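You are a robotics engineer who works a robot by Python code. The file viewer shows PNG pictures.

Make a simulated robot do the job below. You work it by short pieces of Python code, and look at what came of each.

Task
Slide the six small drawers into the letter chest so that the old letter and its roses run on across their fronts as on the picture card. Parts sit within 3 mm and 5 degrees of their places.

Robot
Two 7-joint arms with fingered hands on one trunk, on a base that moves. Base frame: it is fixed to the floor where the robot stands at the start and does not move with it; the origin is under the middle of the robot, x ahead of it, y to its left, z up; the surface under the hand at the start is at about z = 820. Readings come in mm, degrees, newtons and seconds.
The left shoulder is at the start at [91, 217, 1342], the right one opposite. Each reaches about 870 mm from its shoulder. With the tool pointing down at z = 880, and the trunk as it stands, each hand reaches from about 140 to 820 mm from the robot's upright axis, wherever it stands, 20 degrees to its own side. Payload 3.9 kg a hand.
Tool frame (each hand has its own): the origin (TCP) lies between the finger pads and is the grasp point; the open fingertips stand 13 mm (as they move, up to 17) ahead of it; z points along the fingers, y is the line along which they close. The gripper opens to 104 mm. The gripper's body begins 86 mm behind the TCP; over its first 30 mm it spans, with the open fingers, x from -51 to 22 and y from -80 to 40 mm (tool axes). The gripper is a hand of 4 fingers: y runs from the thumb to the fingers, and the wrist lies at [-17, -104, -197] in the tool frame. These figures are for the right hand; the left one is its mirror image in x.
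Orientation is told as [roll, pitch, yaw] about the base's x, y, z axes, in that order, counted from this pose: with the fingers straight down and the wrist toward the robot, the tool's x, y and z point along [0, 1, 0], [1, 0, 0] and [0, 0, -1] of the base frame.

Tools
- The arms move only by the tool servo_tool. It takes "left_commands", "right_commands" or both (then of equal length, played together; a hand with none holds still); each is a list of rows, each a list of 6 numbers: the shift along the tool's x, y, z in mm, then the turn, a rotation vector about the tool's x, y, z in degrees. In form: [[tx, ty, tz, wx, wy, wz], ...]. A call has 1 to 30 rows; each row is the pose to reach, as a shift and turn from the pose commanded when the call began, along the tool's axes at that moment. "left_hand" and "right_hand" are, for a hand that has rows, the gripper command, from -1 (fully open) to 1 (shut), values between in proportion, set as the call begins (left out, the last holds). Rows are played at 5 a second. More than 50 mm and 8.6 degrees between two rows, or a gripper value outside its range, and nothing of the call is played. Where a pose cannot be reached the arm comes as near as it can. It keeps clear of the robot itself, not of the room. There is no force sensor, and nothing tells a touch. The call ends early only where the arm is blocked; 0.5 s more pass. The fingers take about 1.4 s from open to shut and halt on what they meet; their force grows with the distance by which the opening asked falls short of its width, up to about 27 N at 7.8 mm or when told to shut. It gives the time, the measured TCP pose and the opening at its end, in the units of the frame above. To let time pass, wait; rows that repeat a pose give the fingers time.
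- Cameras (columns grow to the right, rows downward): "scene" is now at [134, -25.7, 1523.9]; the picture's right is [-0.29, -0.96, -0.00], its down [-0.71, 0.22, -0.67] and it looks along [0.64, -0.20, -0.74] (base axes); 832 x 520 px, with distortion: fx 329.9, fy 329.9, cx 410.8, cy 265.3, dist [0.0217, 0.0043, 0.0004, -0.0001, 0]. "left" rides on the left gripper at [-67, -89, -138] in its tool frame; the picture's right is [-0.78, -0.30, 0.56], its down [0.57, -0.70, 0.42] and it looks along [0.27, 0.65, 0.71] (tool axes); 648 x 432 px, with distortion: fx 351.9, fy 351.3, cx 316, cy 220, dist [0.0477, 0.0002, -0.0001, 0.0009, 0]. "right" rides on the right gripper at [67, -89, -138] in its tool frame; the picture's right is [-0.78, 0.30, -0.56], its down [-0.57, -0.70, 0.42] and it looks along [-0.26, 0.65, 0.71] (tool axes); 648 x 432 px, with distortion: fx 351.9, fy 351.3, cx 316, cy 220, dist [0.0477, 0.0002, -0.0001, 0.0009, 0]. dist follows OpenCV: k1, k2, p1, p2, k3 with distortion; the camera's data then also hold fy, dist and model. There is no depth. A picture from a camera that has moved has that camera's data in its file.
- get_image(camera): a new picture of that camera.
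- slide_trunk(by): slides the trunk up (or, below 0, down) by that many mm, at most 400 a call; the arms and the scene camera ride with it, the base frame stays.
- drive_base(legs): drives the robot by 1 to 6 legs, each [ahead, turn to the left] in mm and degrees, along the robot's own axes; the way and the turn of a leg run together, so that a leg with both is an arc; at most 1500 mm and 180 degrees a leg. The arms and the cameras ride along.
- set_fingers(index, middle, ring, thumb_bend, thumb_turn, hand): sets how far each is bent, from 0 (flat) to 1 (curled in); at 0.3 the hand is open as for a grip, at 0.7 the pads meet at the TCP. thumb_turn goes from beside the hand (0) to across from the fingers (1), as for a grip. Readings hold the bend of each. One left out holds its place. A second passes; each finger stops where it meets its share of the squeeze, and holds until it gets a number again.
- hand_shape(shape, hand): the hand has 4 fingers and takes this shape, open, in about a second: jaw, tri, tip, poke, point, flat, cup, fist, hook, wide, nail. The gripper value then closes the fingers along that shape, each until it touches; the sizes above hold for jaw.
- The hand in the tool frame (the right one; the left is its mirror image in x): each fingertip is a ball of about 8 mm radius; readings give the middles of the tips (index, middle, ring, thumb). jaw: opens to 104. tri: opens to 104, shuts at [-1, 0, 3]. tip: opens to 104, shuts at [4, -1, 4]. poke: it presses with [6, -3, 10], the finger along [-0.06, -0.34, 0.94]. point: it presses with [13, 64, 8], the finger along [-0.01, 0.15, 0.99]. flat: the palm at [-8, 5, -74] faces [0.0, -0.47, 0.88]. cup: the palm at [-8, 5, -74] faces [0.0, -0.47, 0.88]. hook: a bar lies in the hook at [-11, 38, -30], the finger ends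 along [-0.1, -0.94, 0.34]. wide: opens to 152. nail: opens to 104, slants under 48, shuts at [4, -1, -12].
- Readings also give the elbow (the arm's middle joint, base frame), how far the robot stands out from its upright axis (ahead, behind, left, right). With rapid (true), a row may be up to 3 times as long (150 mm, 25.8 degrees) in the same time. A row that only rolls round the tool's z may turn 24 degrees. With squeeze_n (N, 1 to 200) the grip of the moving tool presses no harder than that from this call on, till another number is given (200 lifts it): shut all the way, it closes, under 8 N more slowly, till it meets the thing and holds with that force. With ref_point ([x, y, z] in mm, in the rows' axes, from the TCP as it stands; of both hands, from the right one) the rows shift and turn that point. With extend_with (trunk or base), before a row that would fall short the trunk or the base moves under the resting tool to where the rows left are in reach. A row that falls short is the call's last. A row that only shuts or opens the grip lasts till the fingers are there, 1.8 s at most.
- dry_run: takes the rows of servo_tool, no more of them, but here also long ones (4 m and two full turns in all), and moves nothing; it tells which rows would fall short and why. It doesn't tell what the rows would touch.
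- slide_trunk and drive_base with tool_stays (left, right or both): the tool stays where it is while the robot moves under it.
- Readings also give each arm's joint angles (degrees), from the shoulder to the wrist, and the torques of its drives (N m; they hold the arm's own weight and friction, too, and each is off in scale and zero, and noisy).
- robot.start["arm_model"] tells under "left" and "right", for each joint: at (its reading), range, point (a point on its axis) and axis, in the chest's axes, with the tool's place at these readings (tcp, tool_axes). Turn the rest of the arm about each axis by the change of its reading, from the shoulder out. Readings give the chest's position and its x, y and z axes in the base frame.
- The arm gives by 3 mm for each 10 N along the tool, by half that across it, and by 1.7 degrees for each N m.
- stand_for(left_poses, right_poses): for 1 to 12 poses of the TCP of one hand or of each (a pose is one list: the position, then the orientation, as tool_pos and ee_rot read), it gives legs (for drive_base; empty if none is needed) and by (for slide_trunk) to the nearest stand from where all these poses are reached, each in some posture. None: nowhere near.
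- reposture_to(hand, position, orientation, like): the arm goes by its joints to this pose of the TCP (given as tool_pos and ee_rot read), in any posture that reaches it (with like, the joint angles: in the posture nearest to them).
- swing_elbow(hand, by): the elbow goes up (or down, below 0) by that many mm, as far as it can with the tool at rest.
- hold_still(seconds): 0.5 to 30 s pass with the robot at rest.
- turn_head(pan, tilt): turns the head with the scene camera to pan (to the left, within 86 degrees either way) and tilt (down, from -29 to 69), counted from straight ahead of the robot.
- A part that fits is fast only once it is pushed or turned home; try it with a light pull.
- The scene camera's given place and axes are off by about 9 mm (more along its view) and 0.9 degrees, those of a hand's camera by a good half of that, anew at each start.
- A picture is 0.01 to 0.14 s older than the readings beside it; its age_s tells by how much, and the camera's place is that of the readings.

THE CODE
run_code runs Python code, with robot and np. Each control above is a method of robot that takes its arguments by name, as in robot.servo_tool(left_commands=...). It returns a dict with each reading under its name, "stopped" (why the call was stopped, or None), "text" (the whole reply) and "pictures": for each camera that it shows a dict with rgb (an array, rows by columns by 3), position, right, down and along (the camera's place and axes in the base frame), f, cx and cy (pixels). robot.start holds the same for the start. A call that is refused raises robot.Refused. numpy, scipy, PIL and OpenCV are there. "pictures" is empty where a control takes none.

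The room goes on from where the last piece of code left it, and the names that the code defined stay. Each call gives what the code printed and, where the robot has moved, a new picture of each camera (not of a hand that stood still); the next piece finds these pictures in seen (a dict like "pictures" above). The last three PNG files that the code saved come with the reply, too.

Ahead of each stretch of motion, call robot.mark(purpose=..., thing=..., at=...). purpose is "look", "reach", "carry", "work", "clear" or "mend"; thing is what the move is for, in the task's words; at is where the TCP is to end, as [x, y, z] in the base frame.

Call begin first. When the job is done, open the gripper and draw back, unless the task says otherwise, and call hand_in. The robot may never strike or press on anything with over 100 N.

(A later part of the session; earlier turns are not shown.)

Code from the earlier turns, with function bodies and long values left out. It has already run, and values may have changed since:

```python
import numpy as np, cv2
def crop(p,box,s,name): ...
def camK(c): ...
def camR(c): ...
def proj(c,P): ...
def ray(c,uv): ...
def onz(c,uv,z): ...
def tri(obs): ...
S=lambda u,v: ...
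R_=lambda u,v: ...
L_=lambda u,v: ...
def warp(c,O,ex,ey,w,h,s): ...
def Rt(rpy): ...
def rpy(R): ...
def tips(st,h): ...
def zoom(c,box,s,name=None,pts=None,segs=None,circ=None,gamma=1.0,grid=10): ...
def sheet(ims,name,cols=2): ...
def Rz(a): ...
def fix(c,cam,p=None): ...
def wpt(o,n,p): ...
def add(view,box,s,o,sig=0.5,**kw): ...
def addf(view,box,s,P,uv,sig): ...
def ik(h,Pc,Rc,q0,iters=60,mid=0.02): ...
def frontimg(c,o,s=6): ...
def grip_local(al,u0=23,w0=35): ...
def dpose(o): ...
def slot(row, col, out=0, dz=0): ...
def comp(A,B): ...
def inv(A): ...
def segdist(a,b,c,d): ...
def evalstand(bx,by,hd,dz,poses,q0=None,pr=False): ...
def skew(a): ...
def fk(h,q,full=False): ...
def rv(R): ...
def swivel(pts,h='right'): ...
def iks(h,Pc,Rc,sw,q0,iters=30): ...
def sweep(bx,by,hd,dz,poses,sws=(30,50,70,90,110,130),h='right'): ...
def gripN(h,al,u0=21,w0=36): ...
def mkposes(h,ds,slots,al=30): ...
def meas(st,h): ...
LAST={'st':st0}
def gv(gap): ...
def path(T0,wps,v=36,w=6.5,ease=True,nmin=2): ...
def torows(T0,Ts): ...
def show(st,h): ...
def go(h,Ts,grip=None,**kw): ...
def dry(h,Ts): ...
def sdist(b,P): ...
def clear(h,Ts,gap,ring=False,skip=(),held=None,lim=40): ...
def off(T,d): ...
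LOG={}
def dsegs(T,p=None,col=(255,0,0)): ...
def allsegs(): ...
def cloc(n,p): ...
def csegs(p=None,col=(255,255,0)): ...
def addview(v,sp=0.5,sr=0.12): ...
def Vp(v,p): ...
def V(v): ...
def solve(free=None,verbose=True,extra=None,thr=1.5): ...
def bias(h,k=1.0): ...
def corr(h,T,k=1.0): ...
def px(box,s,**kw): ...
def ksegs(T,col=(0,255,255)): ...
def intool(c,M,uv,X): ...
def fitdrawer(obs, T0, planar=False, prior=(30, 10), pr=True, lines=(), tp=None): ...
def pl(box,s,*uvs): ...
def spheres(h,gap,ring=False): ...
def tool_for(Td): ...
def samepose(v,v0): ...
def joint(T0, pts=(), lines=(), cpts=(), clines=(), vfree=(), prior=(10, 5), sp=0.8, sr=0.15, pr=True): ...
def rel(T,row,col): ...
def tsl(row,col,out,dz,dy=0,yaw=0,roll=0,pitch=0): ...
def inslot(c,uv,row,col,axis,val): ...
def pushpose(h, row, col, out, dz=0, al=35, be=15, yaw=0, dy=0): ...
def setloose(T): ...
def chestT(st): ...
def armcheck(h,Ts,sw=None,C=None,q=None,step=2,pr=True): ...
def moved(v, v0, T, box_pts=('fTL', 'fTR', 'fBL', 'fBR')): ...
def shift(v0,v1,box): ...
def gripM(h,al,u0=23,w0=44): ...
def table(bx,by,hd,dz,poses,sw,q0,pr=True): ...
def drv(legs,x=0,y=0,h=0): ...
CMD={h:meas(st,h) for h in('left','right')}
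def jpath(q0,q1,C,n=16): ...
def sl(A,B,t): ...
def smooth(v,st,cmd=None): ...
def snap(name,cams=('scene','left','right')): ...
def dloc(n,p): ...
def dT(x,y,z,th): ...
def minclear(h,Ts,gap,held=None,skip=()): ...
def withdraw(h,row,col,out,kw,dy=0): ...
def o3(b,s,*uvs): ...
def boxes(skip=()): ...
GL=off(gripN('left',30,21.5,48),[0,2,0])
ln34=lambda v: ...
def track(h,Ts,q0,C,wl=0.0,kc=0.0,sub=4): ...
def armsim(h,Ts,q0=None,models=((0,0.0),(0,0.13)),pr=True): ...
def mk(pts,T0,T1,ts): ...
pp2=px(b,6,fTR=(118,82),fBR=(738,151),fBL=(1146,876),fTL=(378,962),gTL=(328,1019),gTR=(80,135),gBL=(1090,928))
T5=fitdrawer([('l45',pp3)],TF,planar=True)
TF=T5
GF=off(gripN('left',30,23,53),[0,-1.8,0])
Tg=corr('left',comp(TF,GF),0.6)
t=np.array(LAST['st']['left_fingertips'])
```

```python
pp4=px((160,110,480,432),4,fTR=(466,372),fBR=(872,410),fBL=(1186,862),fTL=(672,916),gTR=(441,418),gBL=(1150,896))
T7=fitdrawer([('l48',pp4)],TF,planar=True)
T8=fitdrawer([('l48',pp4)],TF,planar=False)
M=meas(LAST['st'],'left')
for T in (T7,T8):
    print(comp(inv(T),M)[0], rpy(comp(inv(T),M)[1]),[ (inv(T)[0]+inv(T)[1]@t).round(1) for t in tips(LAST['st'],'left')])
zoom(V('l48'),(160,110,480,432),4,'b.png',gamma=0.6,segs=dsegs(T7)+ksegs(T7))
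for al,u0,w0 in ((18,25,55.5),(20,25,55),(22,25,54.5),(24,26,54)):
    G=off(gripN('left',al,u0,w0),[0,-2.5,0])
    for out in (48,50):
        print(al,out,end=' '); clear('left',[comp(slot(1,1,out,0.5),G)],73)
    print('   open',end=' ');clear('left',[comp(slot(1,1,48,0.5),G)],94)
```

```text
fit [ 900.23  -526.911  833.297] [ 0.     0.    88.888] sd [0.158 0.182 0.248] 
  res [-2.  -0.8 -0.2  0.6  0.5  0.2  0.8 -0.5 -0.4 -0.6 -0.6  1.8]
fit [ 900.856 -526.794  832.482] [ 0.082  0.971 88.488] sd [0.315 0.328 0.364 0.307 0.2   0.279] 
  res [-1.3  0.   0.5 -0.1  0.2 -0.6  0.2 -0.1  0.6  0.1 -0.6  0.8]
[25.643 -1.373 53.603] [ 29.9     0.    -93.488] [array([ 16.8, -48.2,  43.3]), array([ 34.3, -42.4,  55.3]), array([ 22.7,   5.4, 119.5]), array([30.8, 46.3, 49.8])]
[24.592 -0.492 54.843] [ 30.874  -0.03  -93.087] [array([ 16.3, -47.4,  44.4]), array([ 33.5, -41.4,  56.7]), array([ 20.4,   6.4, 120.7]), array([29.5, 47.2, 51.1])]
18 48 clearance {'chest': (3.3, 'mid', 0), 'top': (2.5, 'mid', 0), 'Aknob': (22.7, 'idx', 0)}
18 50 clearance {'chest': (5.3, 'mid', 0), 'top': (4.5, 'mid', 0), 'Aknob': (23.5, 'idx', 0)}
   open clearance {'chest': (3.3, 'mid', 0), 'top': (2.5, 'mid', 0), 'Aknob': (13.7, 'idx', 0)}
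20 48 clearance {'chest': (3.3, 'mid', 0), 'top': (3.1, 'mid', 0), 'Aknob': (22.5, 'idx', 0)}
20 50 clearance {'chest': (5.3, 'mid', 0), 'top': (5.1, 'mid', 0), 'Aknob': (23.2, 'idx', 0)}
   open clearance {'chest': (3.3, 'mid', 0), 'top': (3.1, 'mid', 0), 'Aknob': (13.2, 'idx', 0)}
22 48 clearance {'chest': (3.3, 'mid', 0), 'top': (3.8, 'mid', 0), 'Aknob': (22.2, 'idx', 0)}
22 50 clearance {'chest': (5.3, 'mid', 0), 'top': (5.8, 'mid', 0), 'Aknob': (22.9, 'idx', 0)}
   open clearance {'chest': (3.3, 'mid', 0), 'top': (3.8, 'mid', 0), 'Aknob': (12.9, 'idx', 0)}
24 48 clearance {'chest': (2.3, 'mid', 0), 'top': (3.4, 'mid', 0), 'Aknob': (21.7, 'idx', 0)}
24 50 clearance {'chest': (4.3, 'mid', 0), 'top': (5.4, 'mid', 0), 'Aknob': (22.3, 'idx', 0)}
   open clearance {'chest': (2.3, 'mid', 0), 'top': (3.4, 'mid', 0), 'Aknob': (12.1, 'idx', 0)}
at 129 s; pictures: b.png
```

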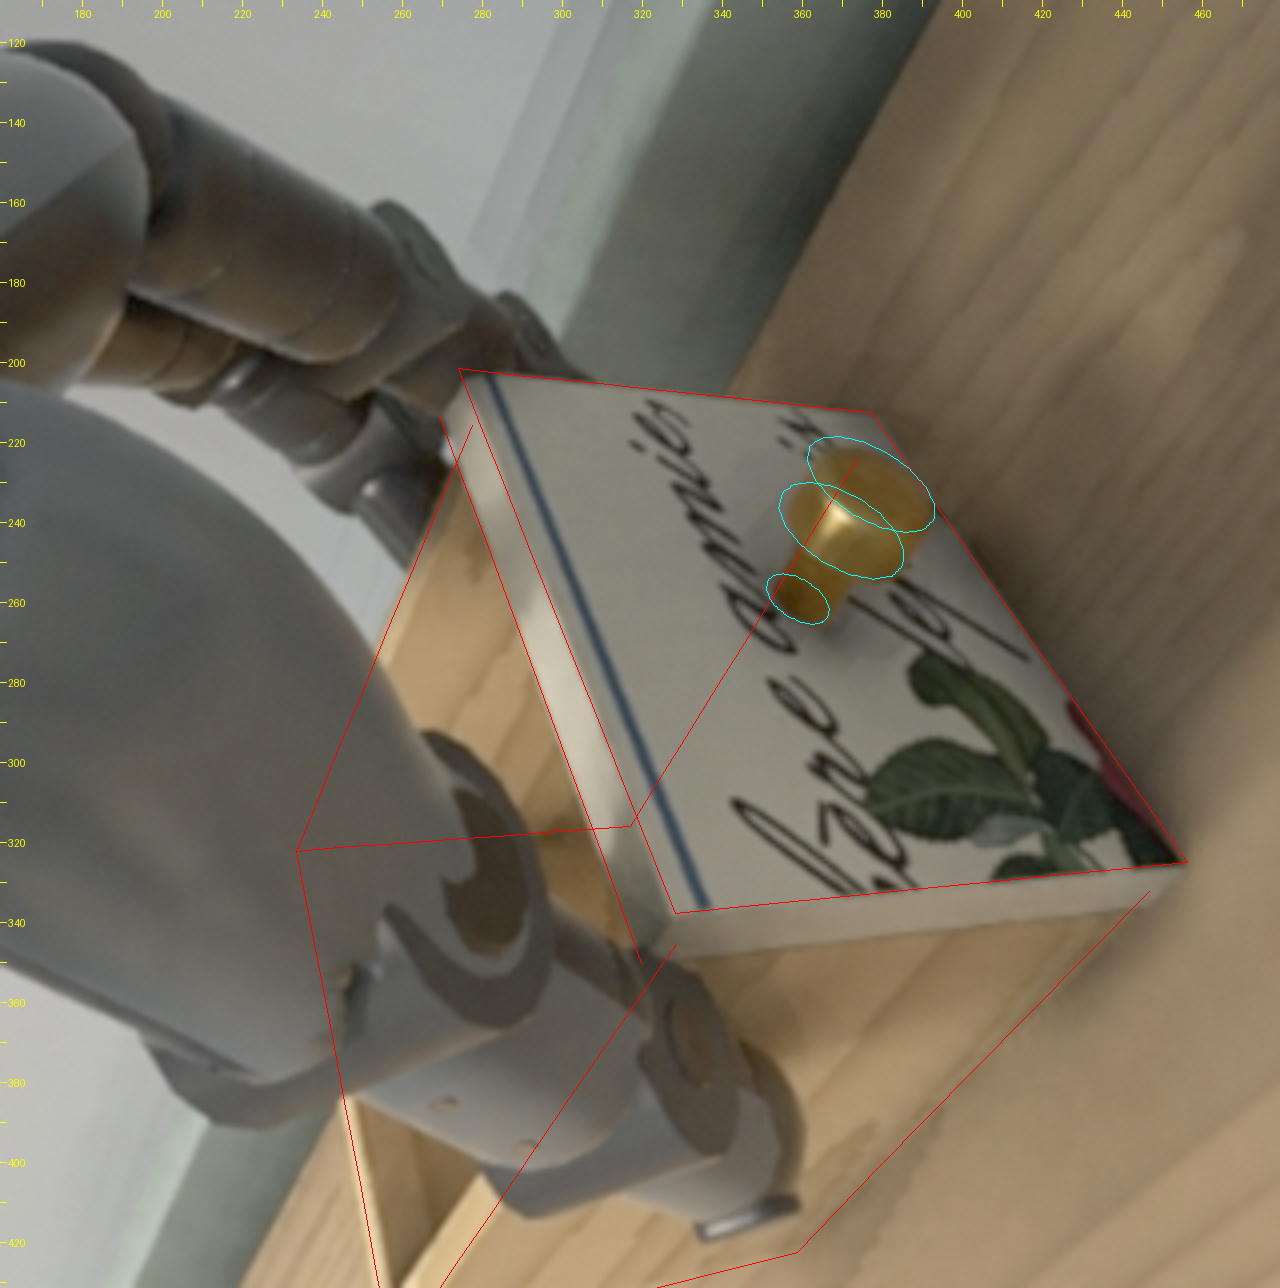

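```python
TF=T7
GF=off(gripN('left',21,25,54),[0,-2.0,0])
Tg=comp(TF,GF)
c0=CMD['left']
P=[c0,c0,c0]+path(c0,[Tg],v=10,w=5)
print(len(P),Tg[0]-c0[0],rpy(Tg[1]))
robot.mark(purpose='mend',thing='grip on the leaf drawer',at=[float(x) for x in Tg[0]])
r=go('left',P,grip=gv(97))
print(LAST['st']['left_bend'])
snap('49',('left',))
M=meas(LAST['st'],'left');T=TF
print(comp(inv(T),M)[0], rpy(comp(inv(T),M)[1]),[ (inv(T)[0]+inv(T)[1]@t).round(1) for t in tips(LAST['st'],'left')])
zoom(V('l49'),(160,110,480,432),4,'b.png',gamma=0.6,segs=dsegs(TF)+ksegs(TF))
```

```text
7 [0.108 0.398 1.602] [21.     0.    -1.112]
t=135.9 stopped=None pos=[ 904.2 -502.4  887.8] rpy=[21.1, -0.2, -1.1] err=[ 1.485 -0.445  0.503] roterr=[ 0.096 -0.202  0.012] gap=89.5
  q=[32.1, 31.5, -20.5, 44.5, -2.9, -63.9, 54.2] elbow=[517.3, -365.3, 1154.6] chest=[90.1, -416.0, 1349.8] tips=[[-11.4, 49.6, 6.1], [11.0, 45.3, 4.1], [29.9, -6.6, -58.8], [-0.9, -51.3, 3.9]]
[0.35, 0.4, 0.98, 0.35, 0.98]
[24.584 -3.493 54.503] [ 21.1    -0.2   -89.988] [array([ 16.2, -53.1,  44.9]), array([ 36.3, -48.8,  54.8]), array([ 31.3,   3.3, 120.1]), array([25.1, 47.8, 50.4])]
at 136 s; pictures: scene, left, b.png
```

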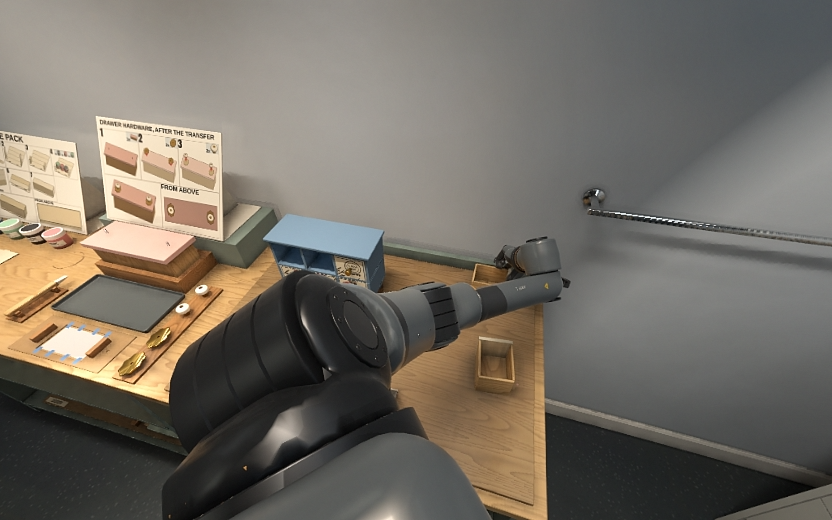

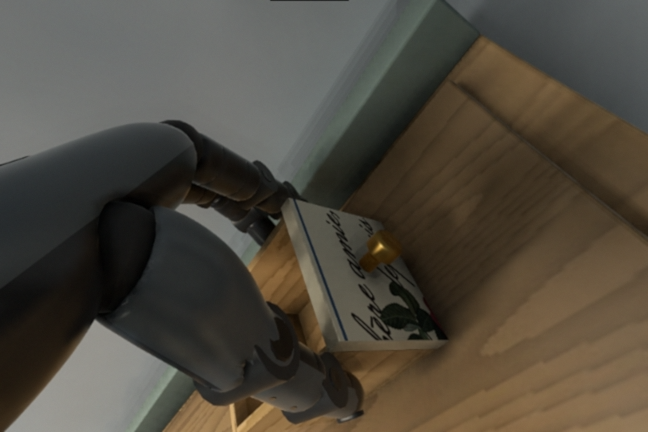

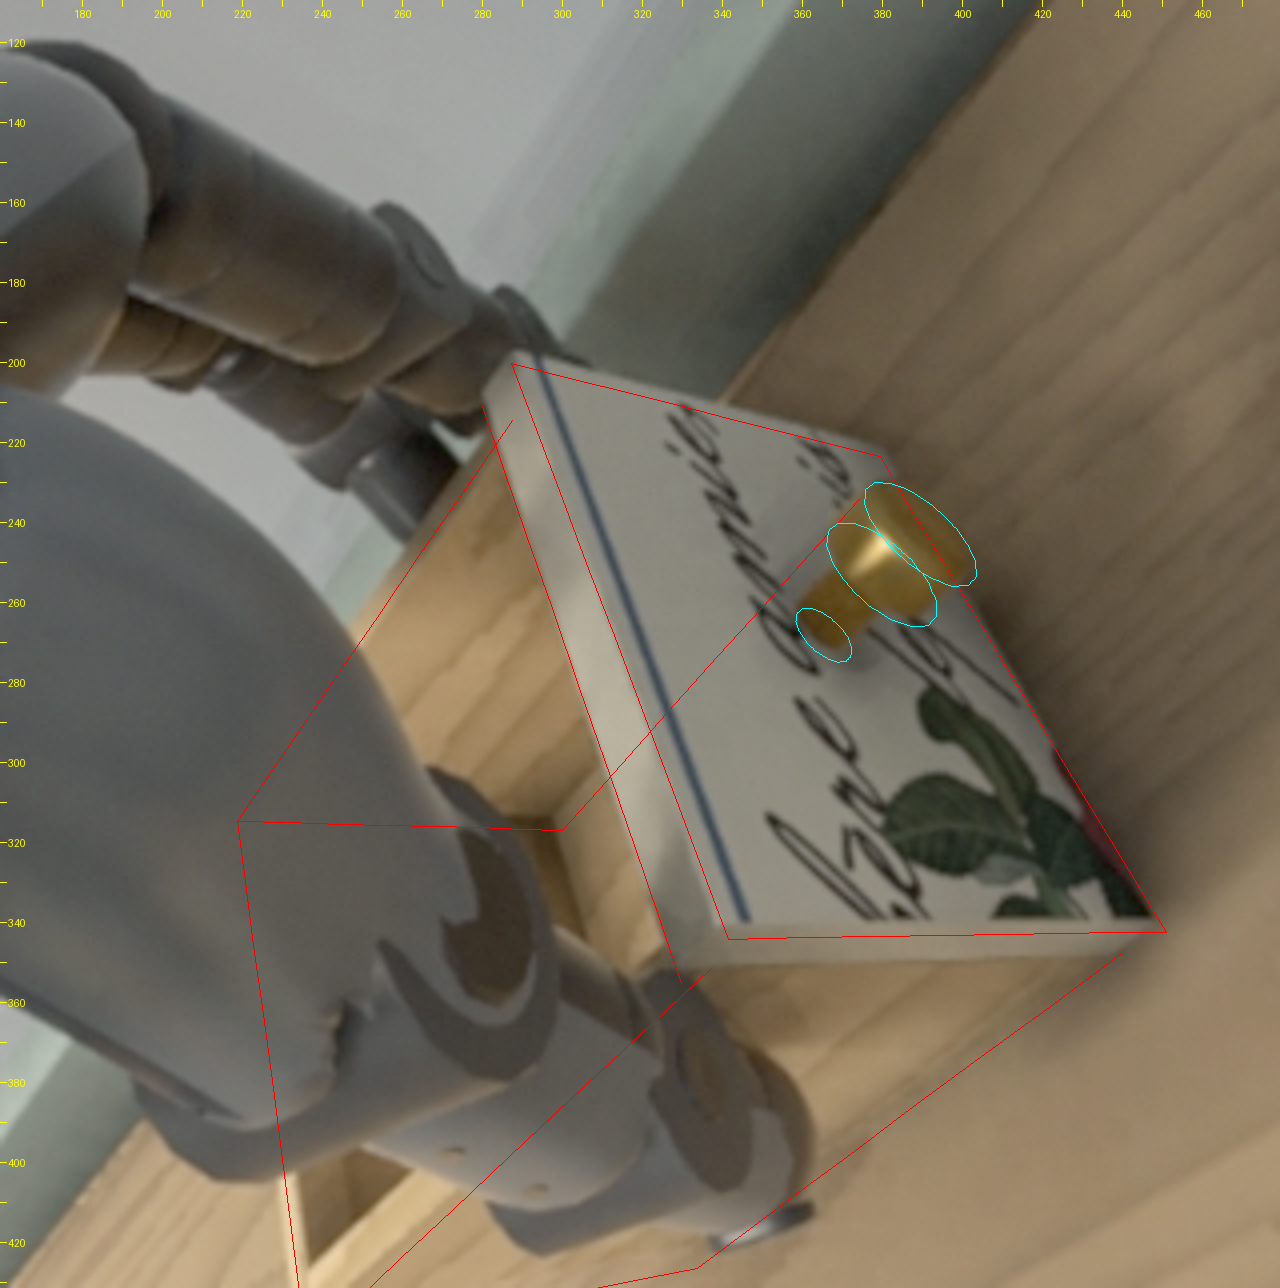

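```python
r=go('left',[Tg],grip=-1)
print(LAST['st']['left_bend'])
snap('50',('left',))
print(shift('l49','l50',(300,220,420,330)))
zoom(V('l50'),(160,110,480,432),4,'b.png',gamma=0.6,segs=dsegs(TF)+ksegs(TF))
```

```text
t=141.3 stopped=None pos=[ 904.1 -502.4  887.8] rpy=[21.3, 0.0, -1.2] err=[ 1.385 -0.445  0.503] roterr=[ 0.3   -0.006 -0.088] gap=94.9
  q=[32.1, 31.4, -20.5, 44.5, -2.9, -64.0, 54.2] elbow=[517.3, -365.3, 1154.6] chest=[90.1, -416.0, 1349.8] tips=[[-11.4, 55.6, 4.2], [11.2, 59.8, 4.8], [29.4, -6.8, -53.3], [-0.4, -59.0, 1.5]]
[0.33, 0.3, 0.95, 0.36, 0.98]
[0.627 2.997]
at 141 s; pictures: scene, left, b.png
```

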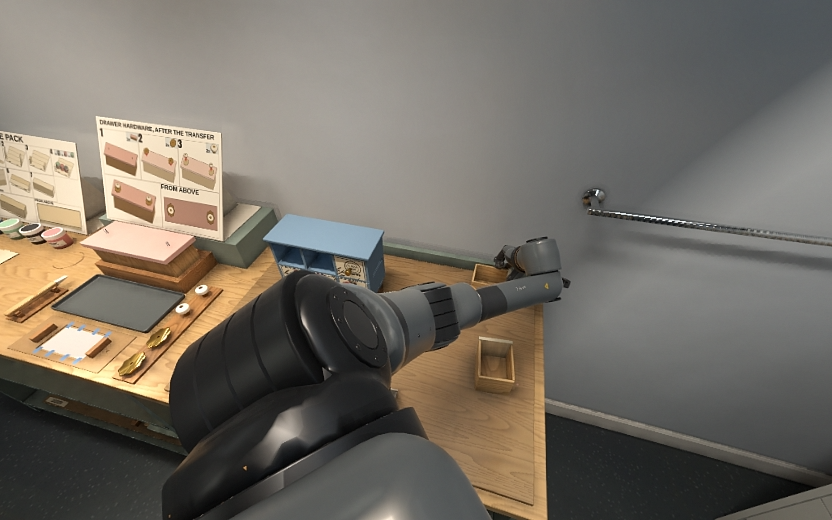

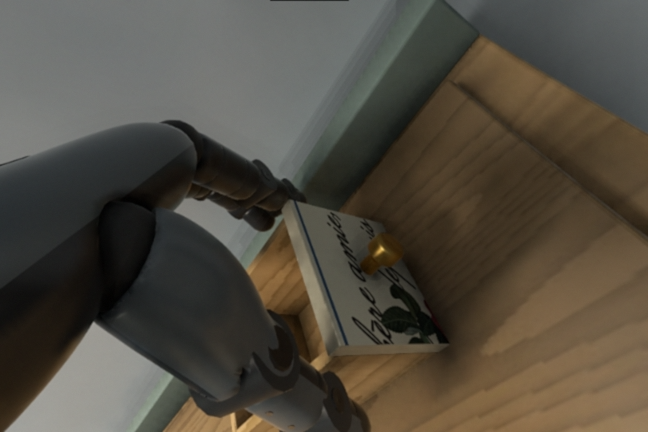

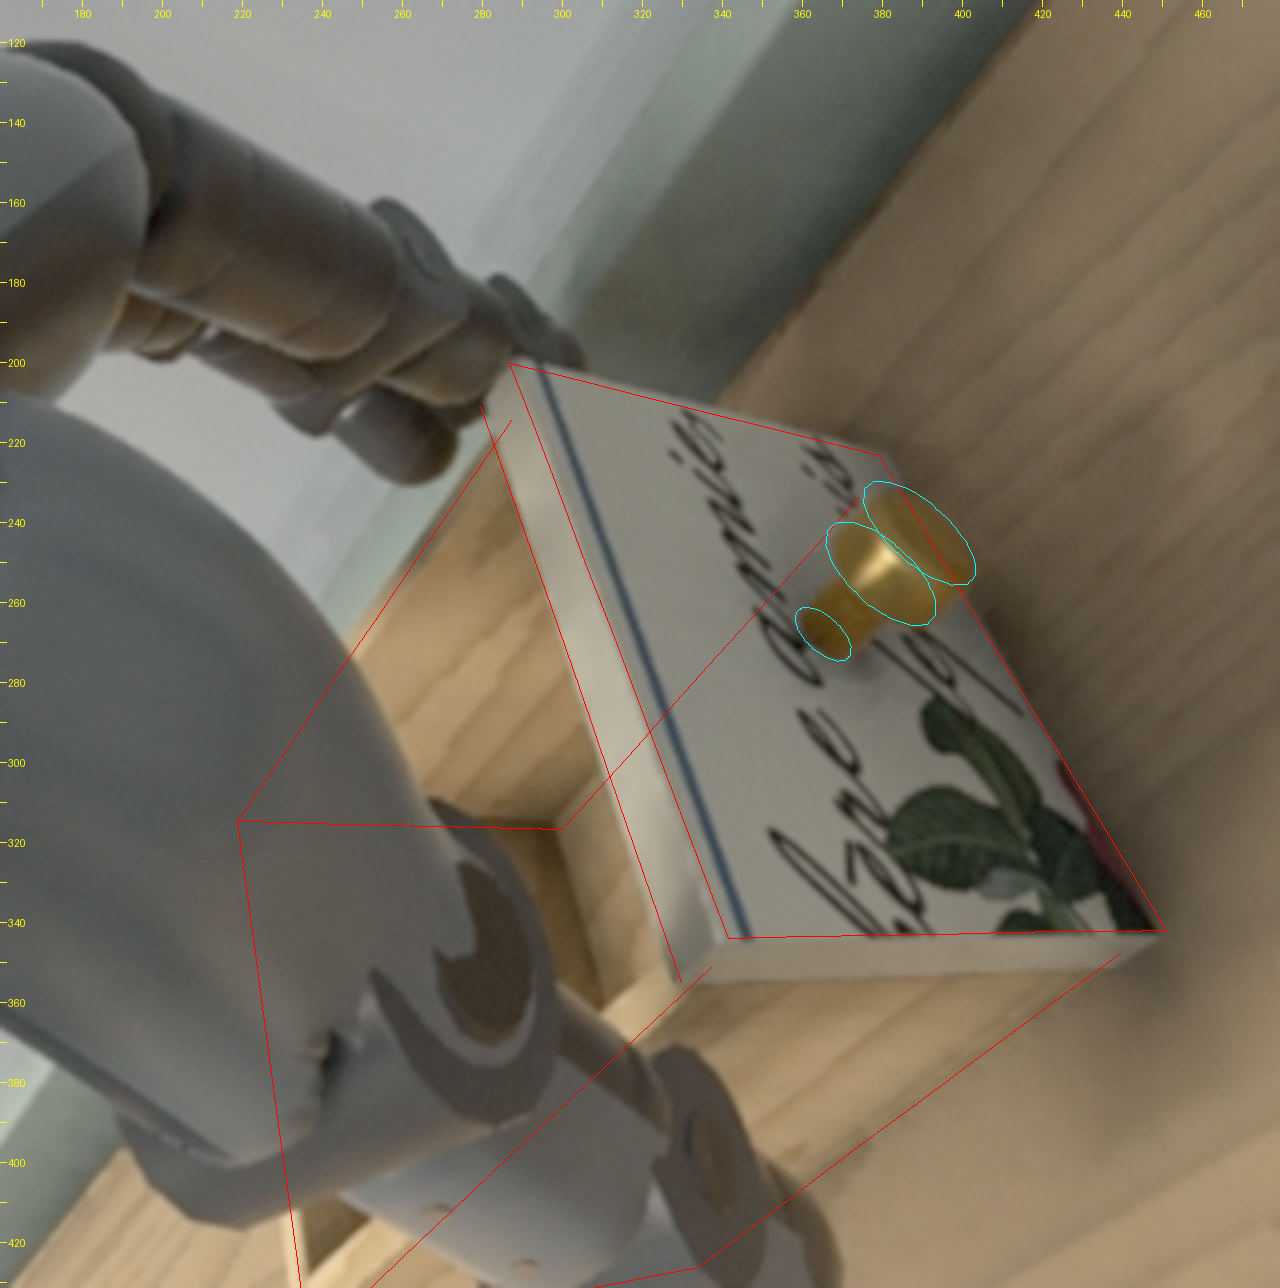

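```python
B4=(160,110,480,432)
data={'25':dict(fTR=(422,362),fBR=(842,402),fBL=(1108,874),fTL=(594,922),gTR=(398,400),gTL=(558,950),gBL=(1075,908)),
'33':dict(fTR=(415,387),fBR=(832,418),fBL=(1110,885),fTL=(586,935),gBL=(1078,921)),
'45':dict(fTR=(471,380),fBR=(888,424),fBL=(1178,902),fTL=(661,963),gTR=(445,424),gBL=(1140,937)),
'48':dict(fTR=(466,372),fBR=(872,410),fBL=(1186,862),fTL=(672,916),gTR=(441,418),gBL=(1150,896)),
'49':dict(fTR=(515,348),fBR=(888,444),fBL=(1160,917),fTL=(725,921),gTR=(481,390),gTL=(680,968)),
'50':dict(fTR=(517,355),fBR=(890,452),fBL=(1165,932),fTL=(725,938),gTR=(483,398),gTL=(678,986),gBL=(1118,968))}
obs={k:px(B4,4,**d) for k,d in data.items()}; obs['42']=pp2
FIT={}
for k,o in obs.items():
    M=meas(LOG[k],'left')
    T0=comp(M,inv(GL))
    T=fitdrawer([('l'+k,o)],T0,planar=False,pr=False); FIT[k]=T
    H=comp(inv(M),T); G=inv(H)
    c=lambda p:(H[0]+H[1]@np.array(p)).round(1)
    print(k,'TCP in drawer',G[0].round(1),rpy(G[1]).round(1),'| R corner',c([0,-37.75,66]),c([6,-37.75,66]),'L corner',c([0,37.75,66]),c([6,37.75,66]))
    print('     tips',LOG[k]['left_fingertips'],LOG[k]['left_bend'])
zoom(V('l24'),B4,3,'a.png',gamma=0.6); zoom(V('l31'),B4,3,'b.png',gamma=0.6); zoom(V('l32'),B4,3,'c.png',gamma=0.6)
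```

```text
25 TCP in drawer [20.7  3.4 48.7] [ 30.3  -0.6 -89.8] | R corner [ -9.5  41.3 -25.1] [ -4.3  41.3 -22.1] L corner [ -8.9 -34.2 -25.7] [ -3.7 -34.2 -22.7]
     tips [[-11.0, 45.3, 3.8], [11.3, 45.1, 3.6], [30.3, -7.0, -58.7], [0.6, -41.7, 2.2]] [0.41, 0.41, 0.98, 0.44, 0.99]
33 TCP in drawer [18.1  1.6 49.1] [ 31.3  -0.8 -91.6] | R corner [ -6.   40.1 -22.8] [ -0.9  39.9 -19.7] L corner [ -7.3 -35.4 -24.9] [ -2.2 -35.5 -21.8]
     tips [[-11.0, 48.8, 6.1], [11.1, 42.9, 4.6], [30.5, -5.0, -63.5], [0.4, -45.5, 4.4]] [0.37, 0.43, 1.0, 0.37, 0.99]
45 TCP in drawer [22.1 -2.1 54.3] [ 30.7  -0.7 -90. ] | R corner [-13.2  35.8 -21. ] [ -8.1  35.8 -18. ] L corner [-12.7 -39.7 -21.8] [ -7.6 -39.7 -18.7]
     tips [[-10.8, 47.6, 6.6], [10.5, 40.3, 3.8], [30.4, -7.3, -60.8], [-0.3, -47.6, 3.8]] [0.36, 0.45, 1.0, 0.38, 0.99]
48 TCP in drawer [24.6 -0.5 54.8] [ 30.9  -0.  -93.1] | R corner [-13.6  38.5 -21.1] [ -8.5  38.2 -18.1] L corner [-17.1 -36.9 -23.3] [-12.  -37.2 -20.2]
     tips [[-10.3, 47.3, 6.0], [10.5, 40.4, 4.1], [29.9, -6.6, -58.8], [0.1, -47.9, 4.4]] [0.37, 0.45, 0.98, 0.35, 0.99]
49 TCP in drawer [25.4 -1.6 54.8] [ 21.3  -0.2 -89. ] | R corner [-20.2  35.8 -19.8] [-14.6  35.9 -17.6] L corner [-18.9 -39.7 -19.6] [-13.3 -39.6 -17.4]
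     tips [[-11.4, 49.6, 6.1], [11.0, 45.3, 4.1], [29.9, -6.6, -58.8], [-0.9, -51.3, 3.9]] [0.35, 0.4, 0.98, 0.35, 0.98]
50 TCP in drawer [25.3 -3.1 54.3] [ 21.3  -0.3 -88.9] | R corner [-20.   34.3 -20.2] [-14.4  34.4 -18. ] L corner [-18.6 -41.2 -20. ] [-13.  -41.1 -17.8]
     tips [[-11.4, 55.6, 4.2], [11.2, 59.8, 4.8], [29.4, -6.8, -53.3], [-0.4, -59.0, 1.5]] [0.33, 0.3, 0.95, 0.36, 0.98]
42 TCP in drawer [22.1  1.7 52. ] [ 30.3  -0.4 -87.6] | R corner [-13.6  38.6 -23.9] [ -8.4  38.8 -20.8] L corner [-10.5 -36.9 -22.7] [ -5.4 -36.6 -19.7]
     tips [[-11.7, 55.2, 4.0], [11.8, 57.2, 4.6], [29.9, -7.2, -54.3], [0.4, -56.6, 1.3]] [0.32, 0.32, 0.95, 0.34, 0.98]
at 141 s; pictures: a.png, b.png, c.png
```

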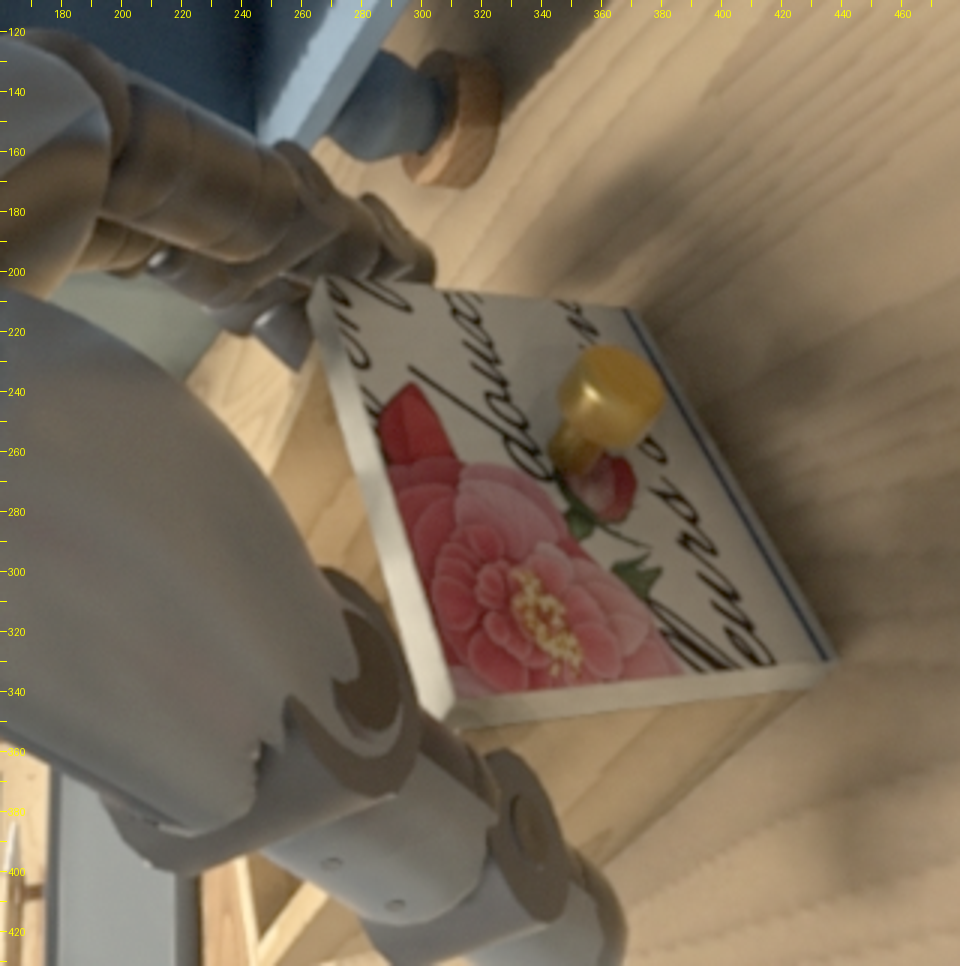

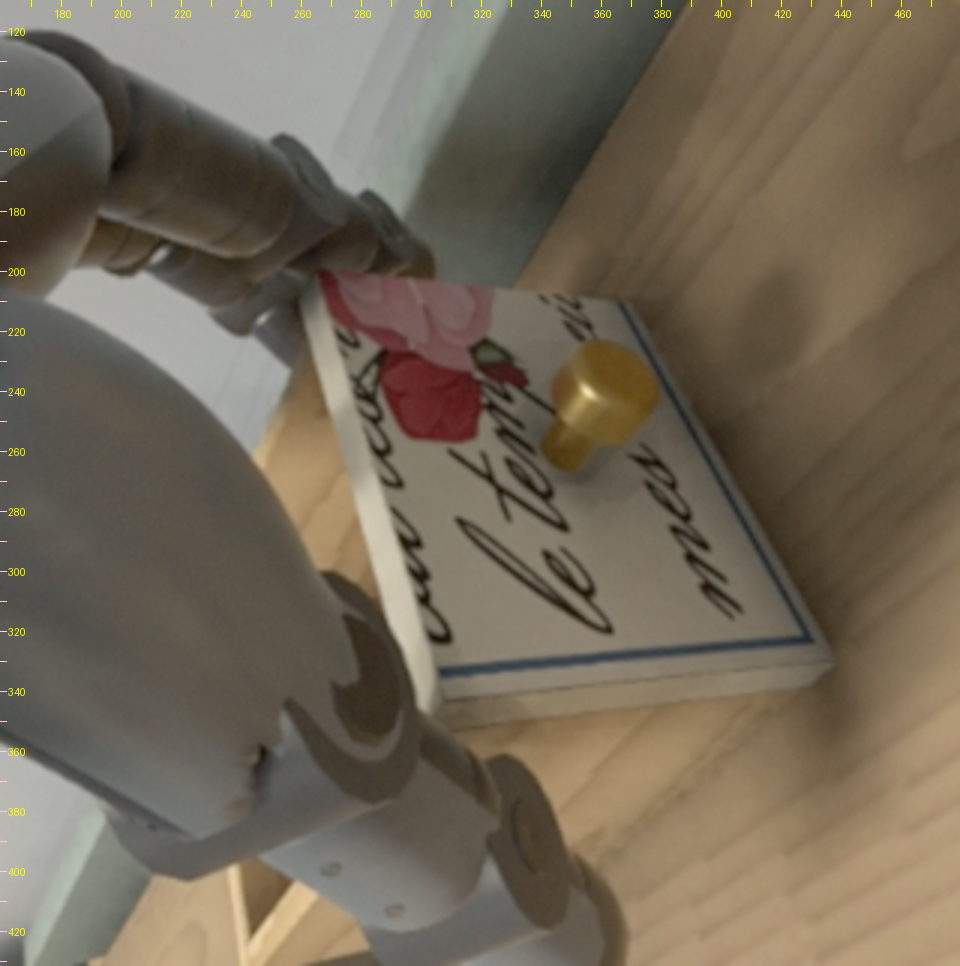

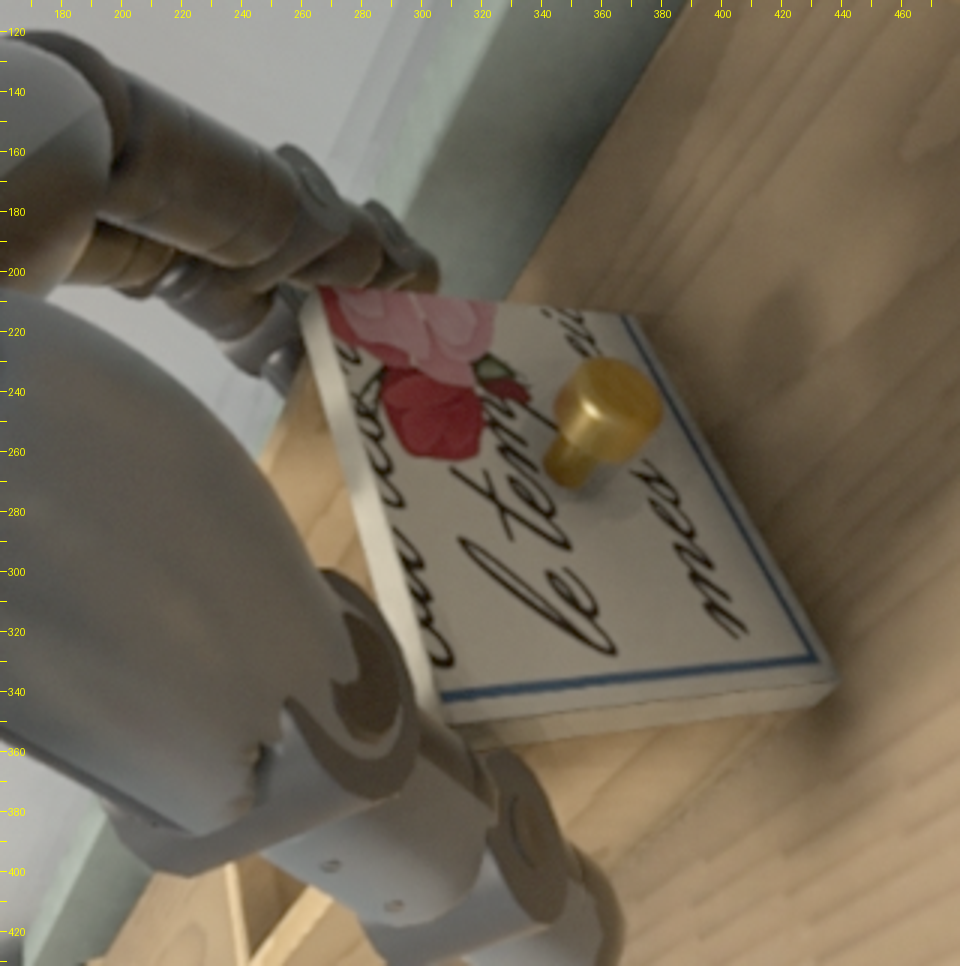

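```python
r=go('left',[Tg],grip=1,squeeze_n=15)
print(LAST['st']['left_bend'])
snap('51',('left',))
print(shift('l50','l51',(300,220,420,330)))
zoom(V('l51'),(160,110,480,432),4,'b.png',gamma=0.6,segs=dsegs(TF)+ksegs(TF))
```

```text
t=144.4 stopped=None pos=[ 904.1 -502.4  887.8] rpy=[21.3, 0.0, -1.2] err=[ 1.385 -0.445  0.503] roterr=[ 0.3   -0.006 -0.088] gap=82.5
  q=[32.1, 31.4, -20.5, 44.5, -2.9, -64.0, 54.2] elbow=[517.3, -365.3, 1154.6] chest=[90.1, -416.0, 1349.8] tips=[[-12.2, 52.7, 4.8], [10.7, 45.6, 3.5], [29.4, -6.8, -53.3], [0.0, -49.7, 2.8]]
[0.34, 0.41, 0.95, 0.39, 0.98]
[0.439 1.472]
at 144 s; pictures: scene, left, b.png
```

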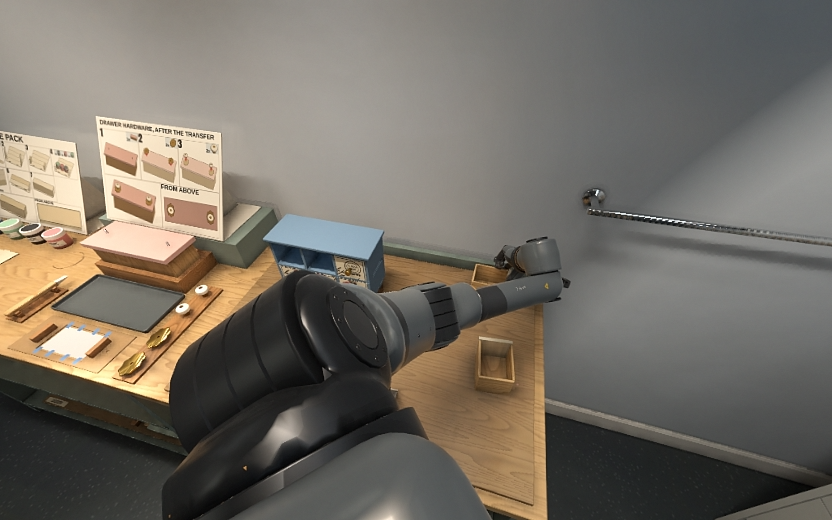

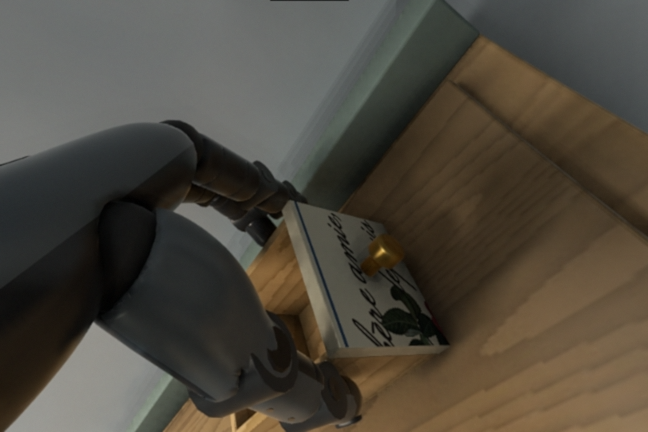

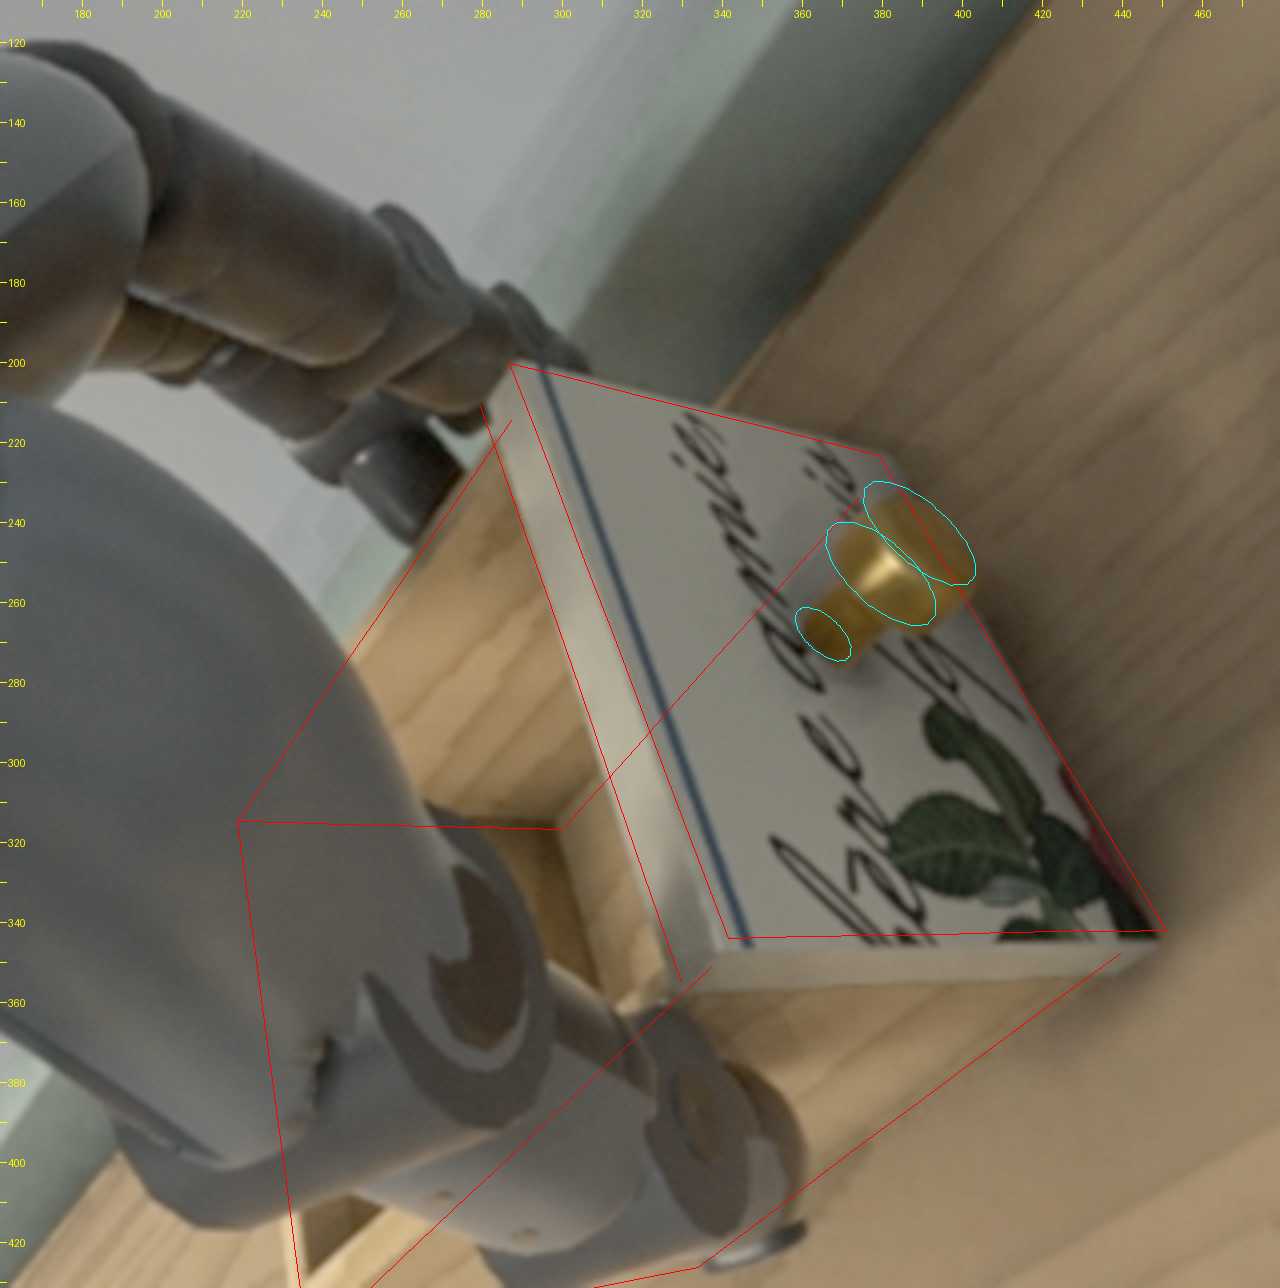

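```python
print(LAST['st']['text'])
r=robot.hold_still(seconds=1.0)
LAST['st']=r
print(r['time'],r['left_finger_gap'],r['left_fingertips'],r['left_bend'],r['left_tool_pos'],r['left_ee_rot'])
snap('52',('left',))
print(shift('l51','l52',(300,220,420,330)))
zoom(V('l52'),(160,110,480,432),4,'b.png',gamma=0.6,segs=dsegs(TF)+ksegs(TF))
```

```text
time: 144.4
left_tool_pos: [904.1, -502.4, 887.8]
left_ee_rot: [21.3, 0.0, -1.2]
left_finger_gap: 82.5
left_shape: tri
left_bend: [0.34, 0.41, 0.95, 0.39, 0.98]
left_fingertips: [[-12.2, 52.7, 4.8], [10.7, 45.6, 3.5], [29.4, -6.8, -53.3], [0.0, -49.7, 2.8]]
left_joint angles: [32.1, 31.4, -20.5, 44.5, -2.9, -64.0, 54.2]
left_joint torques: [17.02, 9.41, 3.69, 5.25, -1.25, 0.19, 0.06]
left_elbow: [517.3, -365.3, 1154.6]
right_tool_pos: [73.0, -982.1, 1200.6]
right_ee_rot: [0.2, 0.1, -6.9]
right_finger_gap: 93.4
right_shape: tri
right_bend: [0.32, 0.33, 0.95, 0.36, 0.98]
right_fingertips: [[11.9, 55.5, 4.4], [-11.6, 56.2, 3.7], [-30.3, -6.4, -54.6], [-0.4, -58.1, 2.8]]
right_joint angles: [-10.1, 52.0, 39.4, 130.7, 88.1, -97.8, -18.9]
right_joint torques: [4.93, 10.44, 6.43, 3.05, -0.24, 0.53, -0.02]
right_elbow: [-214.6, -767.1, 1187.2]
left joints allow a turn about the tool's z of: [70.0, -20.0]
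trunk travel left (down, up): [-804.0, 136.0]
robot x, y, heading: [89.8, -416.2, -46.9]
stands out: [682.0, 238.0, 592.0, 534.0]
chest position: [90.1, -416.0, 1349.8]
chest axes: [[0.6835, -0.73, -0.0001], [0.73, 0.6835, 0.0], [0.0001, -0.0001, 1.0]]
head pan, tilt: [62.0, 42.0]
145.7 79.6 [[-11.0, 48.4, 6.3], [10.4, 42.5, 3.8], [29.9, -7.1, -60.8], [-0.2, -45.6, 2.7]] [0.37, 0.44, 1.0, 0.41, 0.99] [904.2, -502.6, 888.0] [21.2, -0.1, -1.1]
[-1.855 -4.932]
at 146 s; pictures: scene, b.png
```

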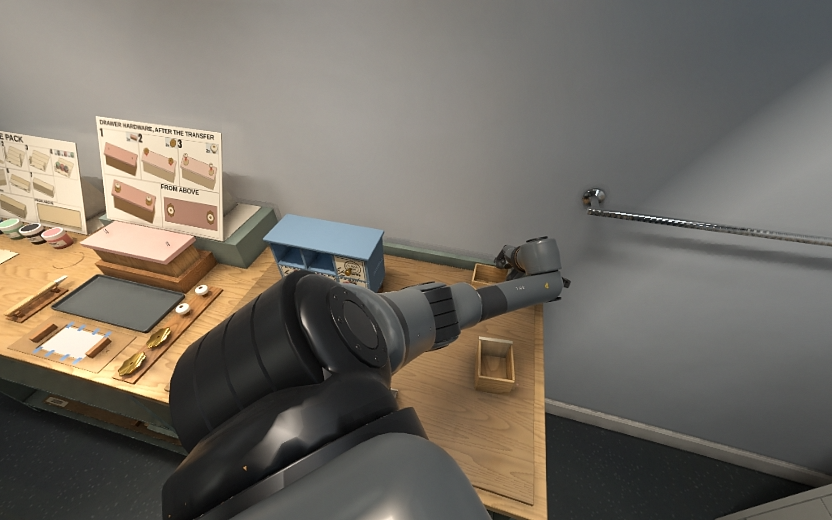

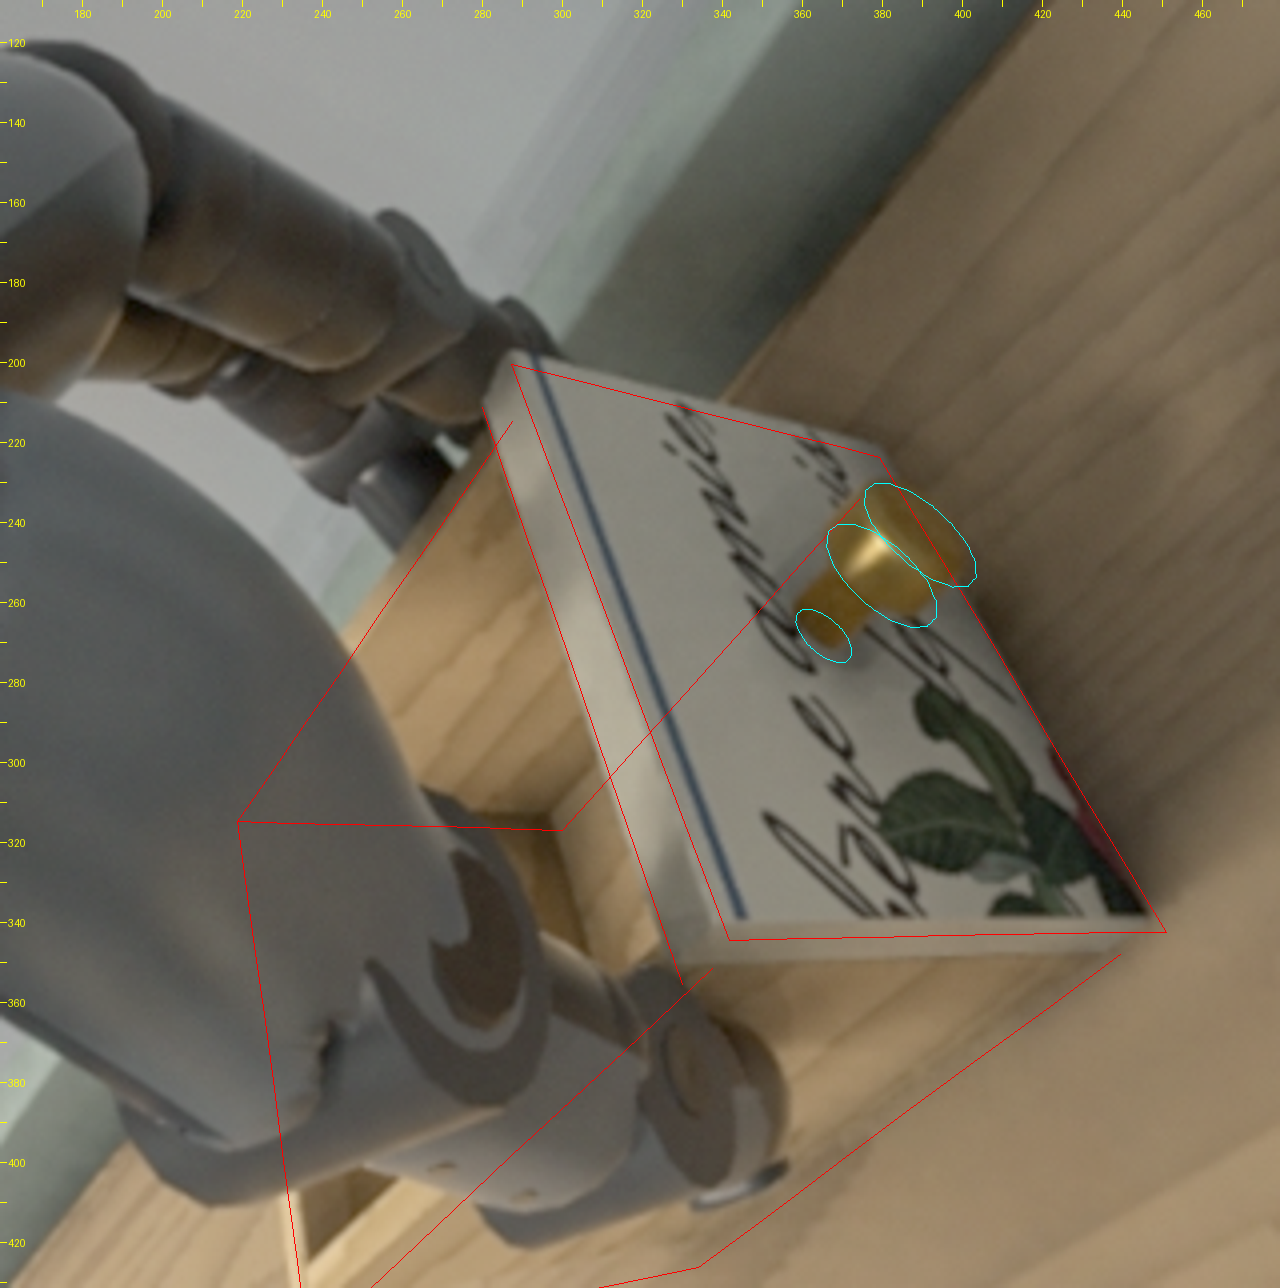

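```python
bx=boxes(); print(bx['rail'],bx['wall'])
segs=[(np.array([x,-620,z]),np.array([x,-300,z])) for x,z in ((985,858),(985,833),(1003,858))]
print(type(csegs()[0]),csegs()[0])
zoom(V('l52'),(200,0,520,300),4,'a.png',gamma=0.55)
zoom(V('l40'),(200,0,520,432),3,'b.png',gamma=0.55)
zoom(V('s39'),(400,230,560,300),8,'c.png',gamma=0.7)
```

```text
(array([1011.   , -330.   ,  833.297]), array([[ 0.999,  0.032,  0.   ],
       [-0.032,  0.999,  0.   ],
       [ 0.   ,  0.   ,  1.   ]]), [-20, -305, 0], [0, 600, 26]) (array([1011, -330,    0]), array([[ 0.999,  0.032,  0.   ],
       [-0.032,  0.999,  0.   ],
       [ 0.   ,  0.   ,  1.   ]]), [0, -1500, 0], [100, 1500, 2500])
<class 'tuple'> (array([748.27 ,  69.641, 885.51 ]), array([745.797,  -7.699, 885.51 ]), (255, 255, 0))
at 146 s; pictures: a.png, b.png, c.png
```

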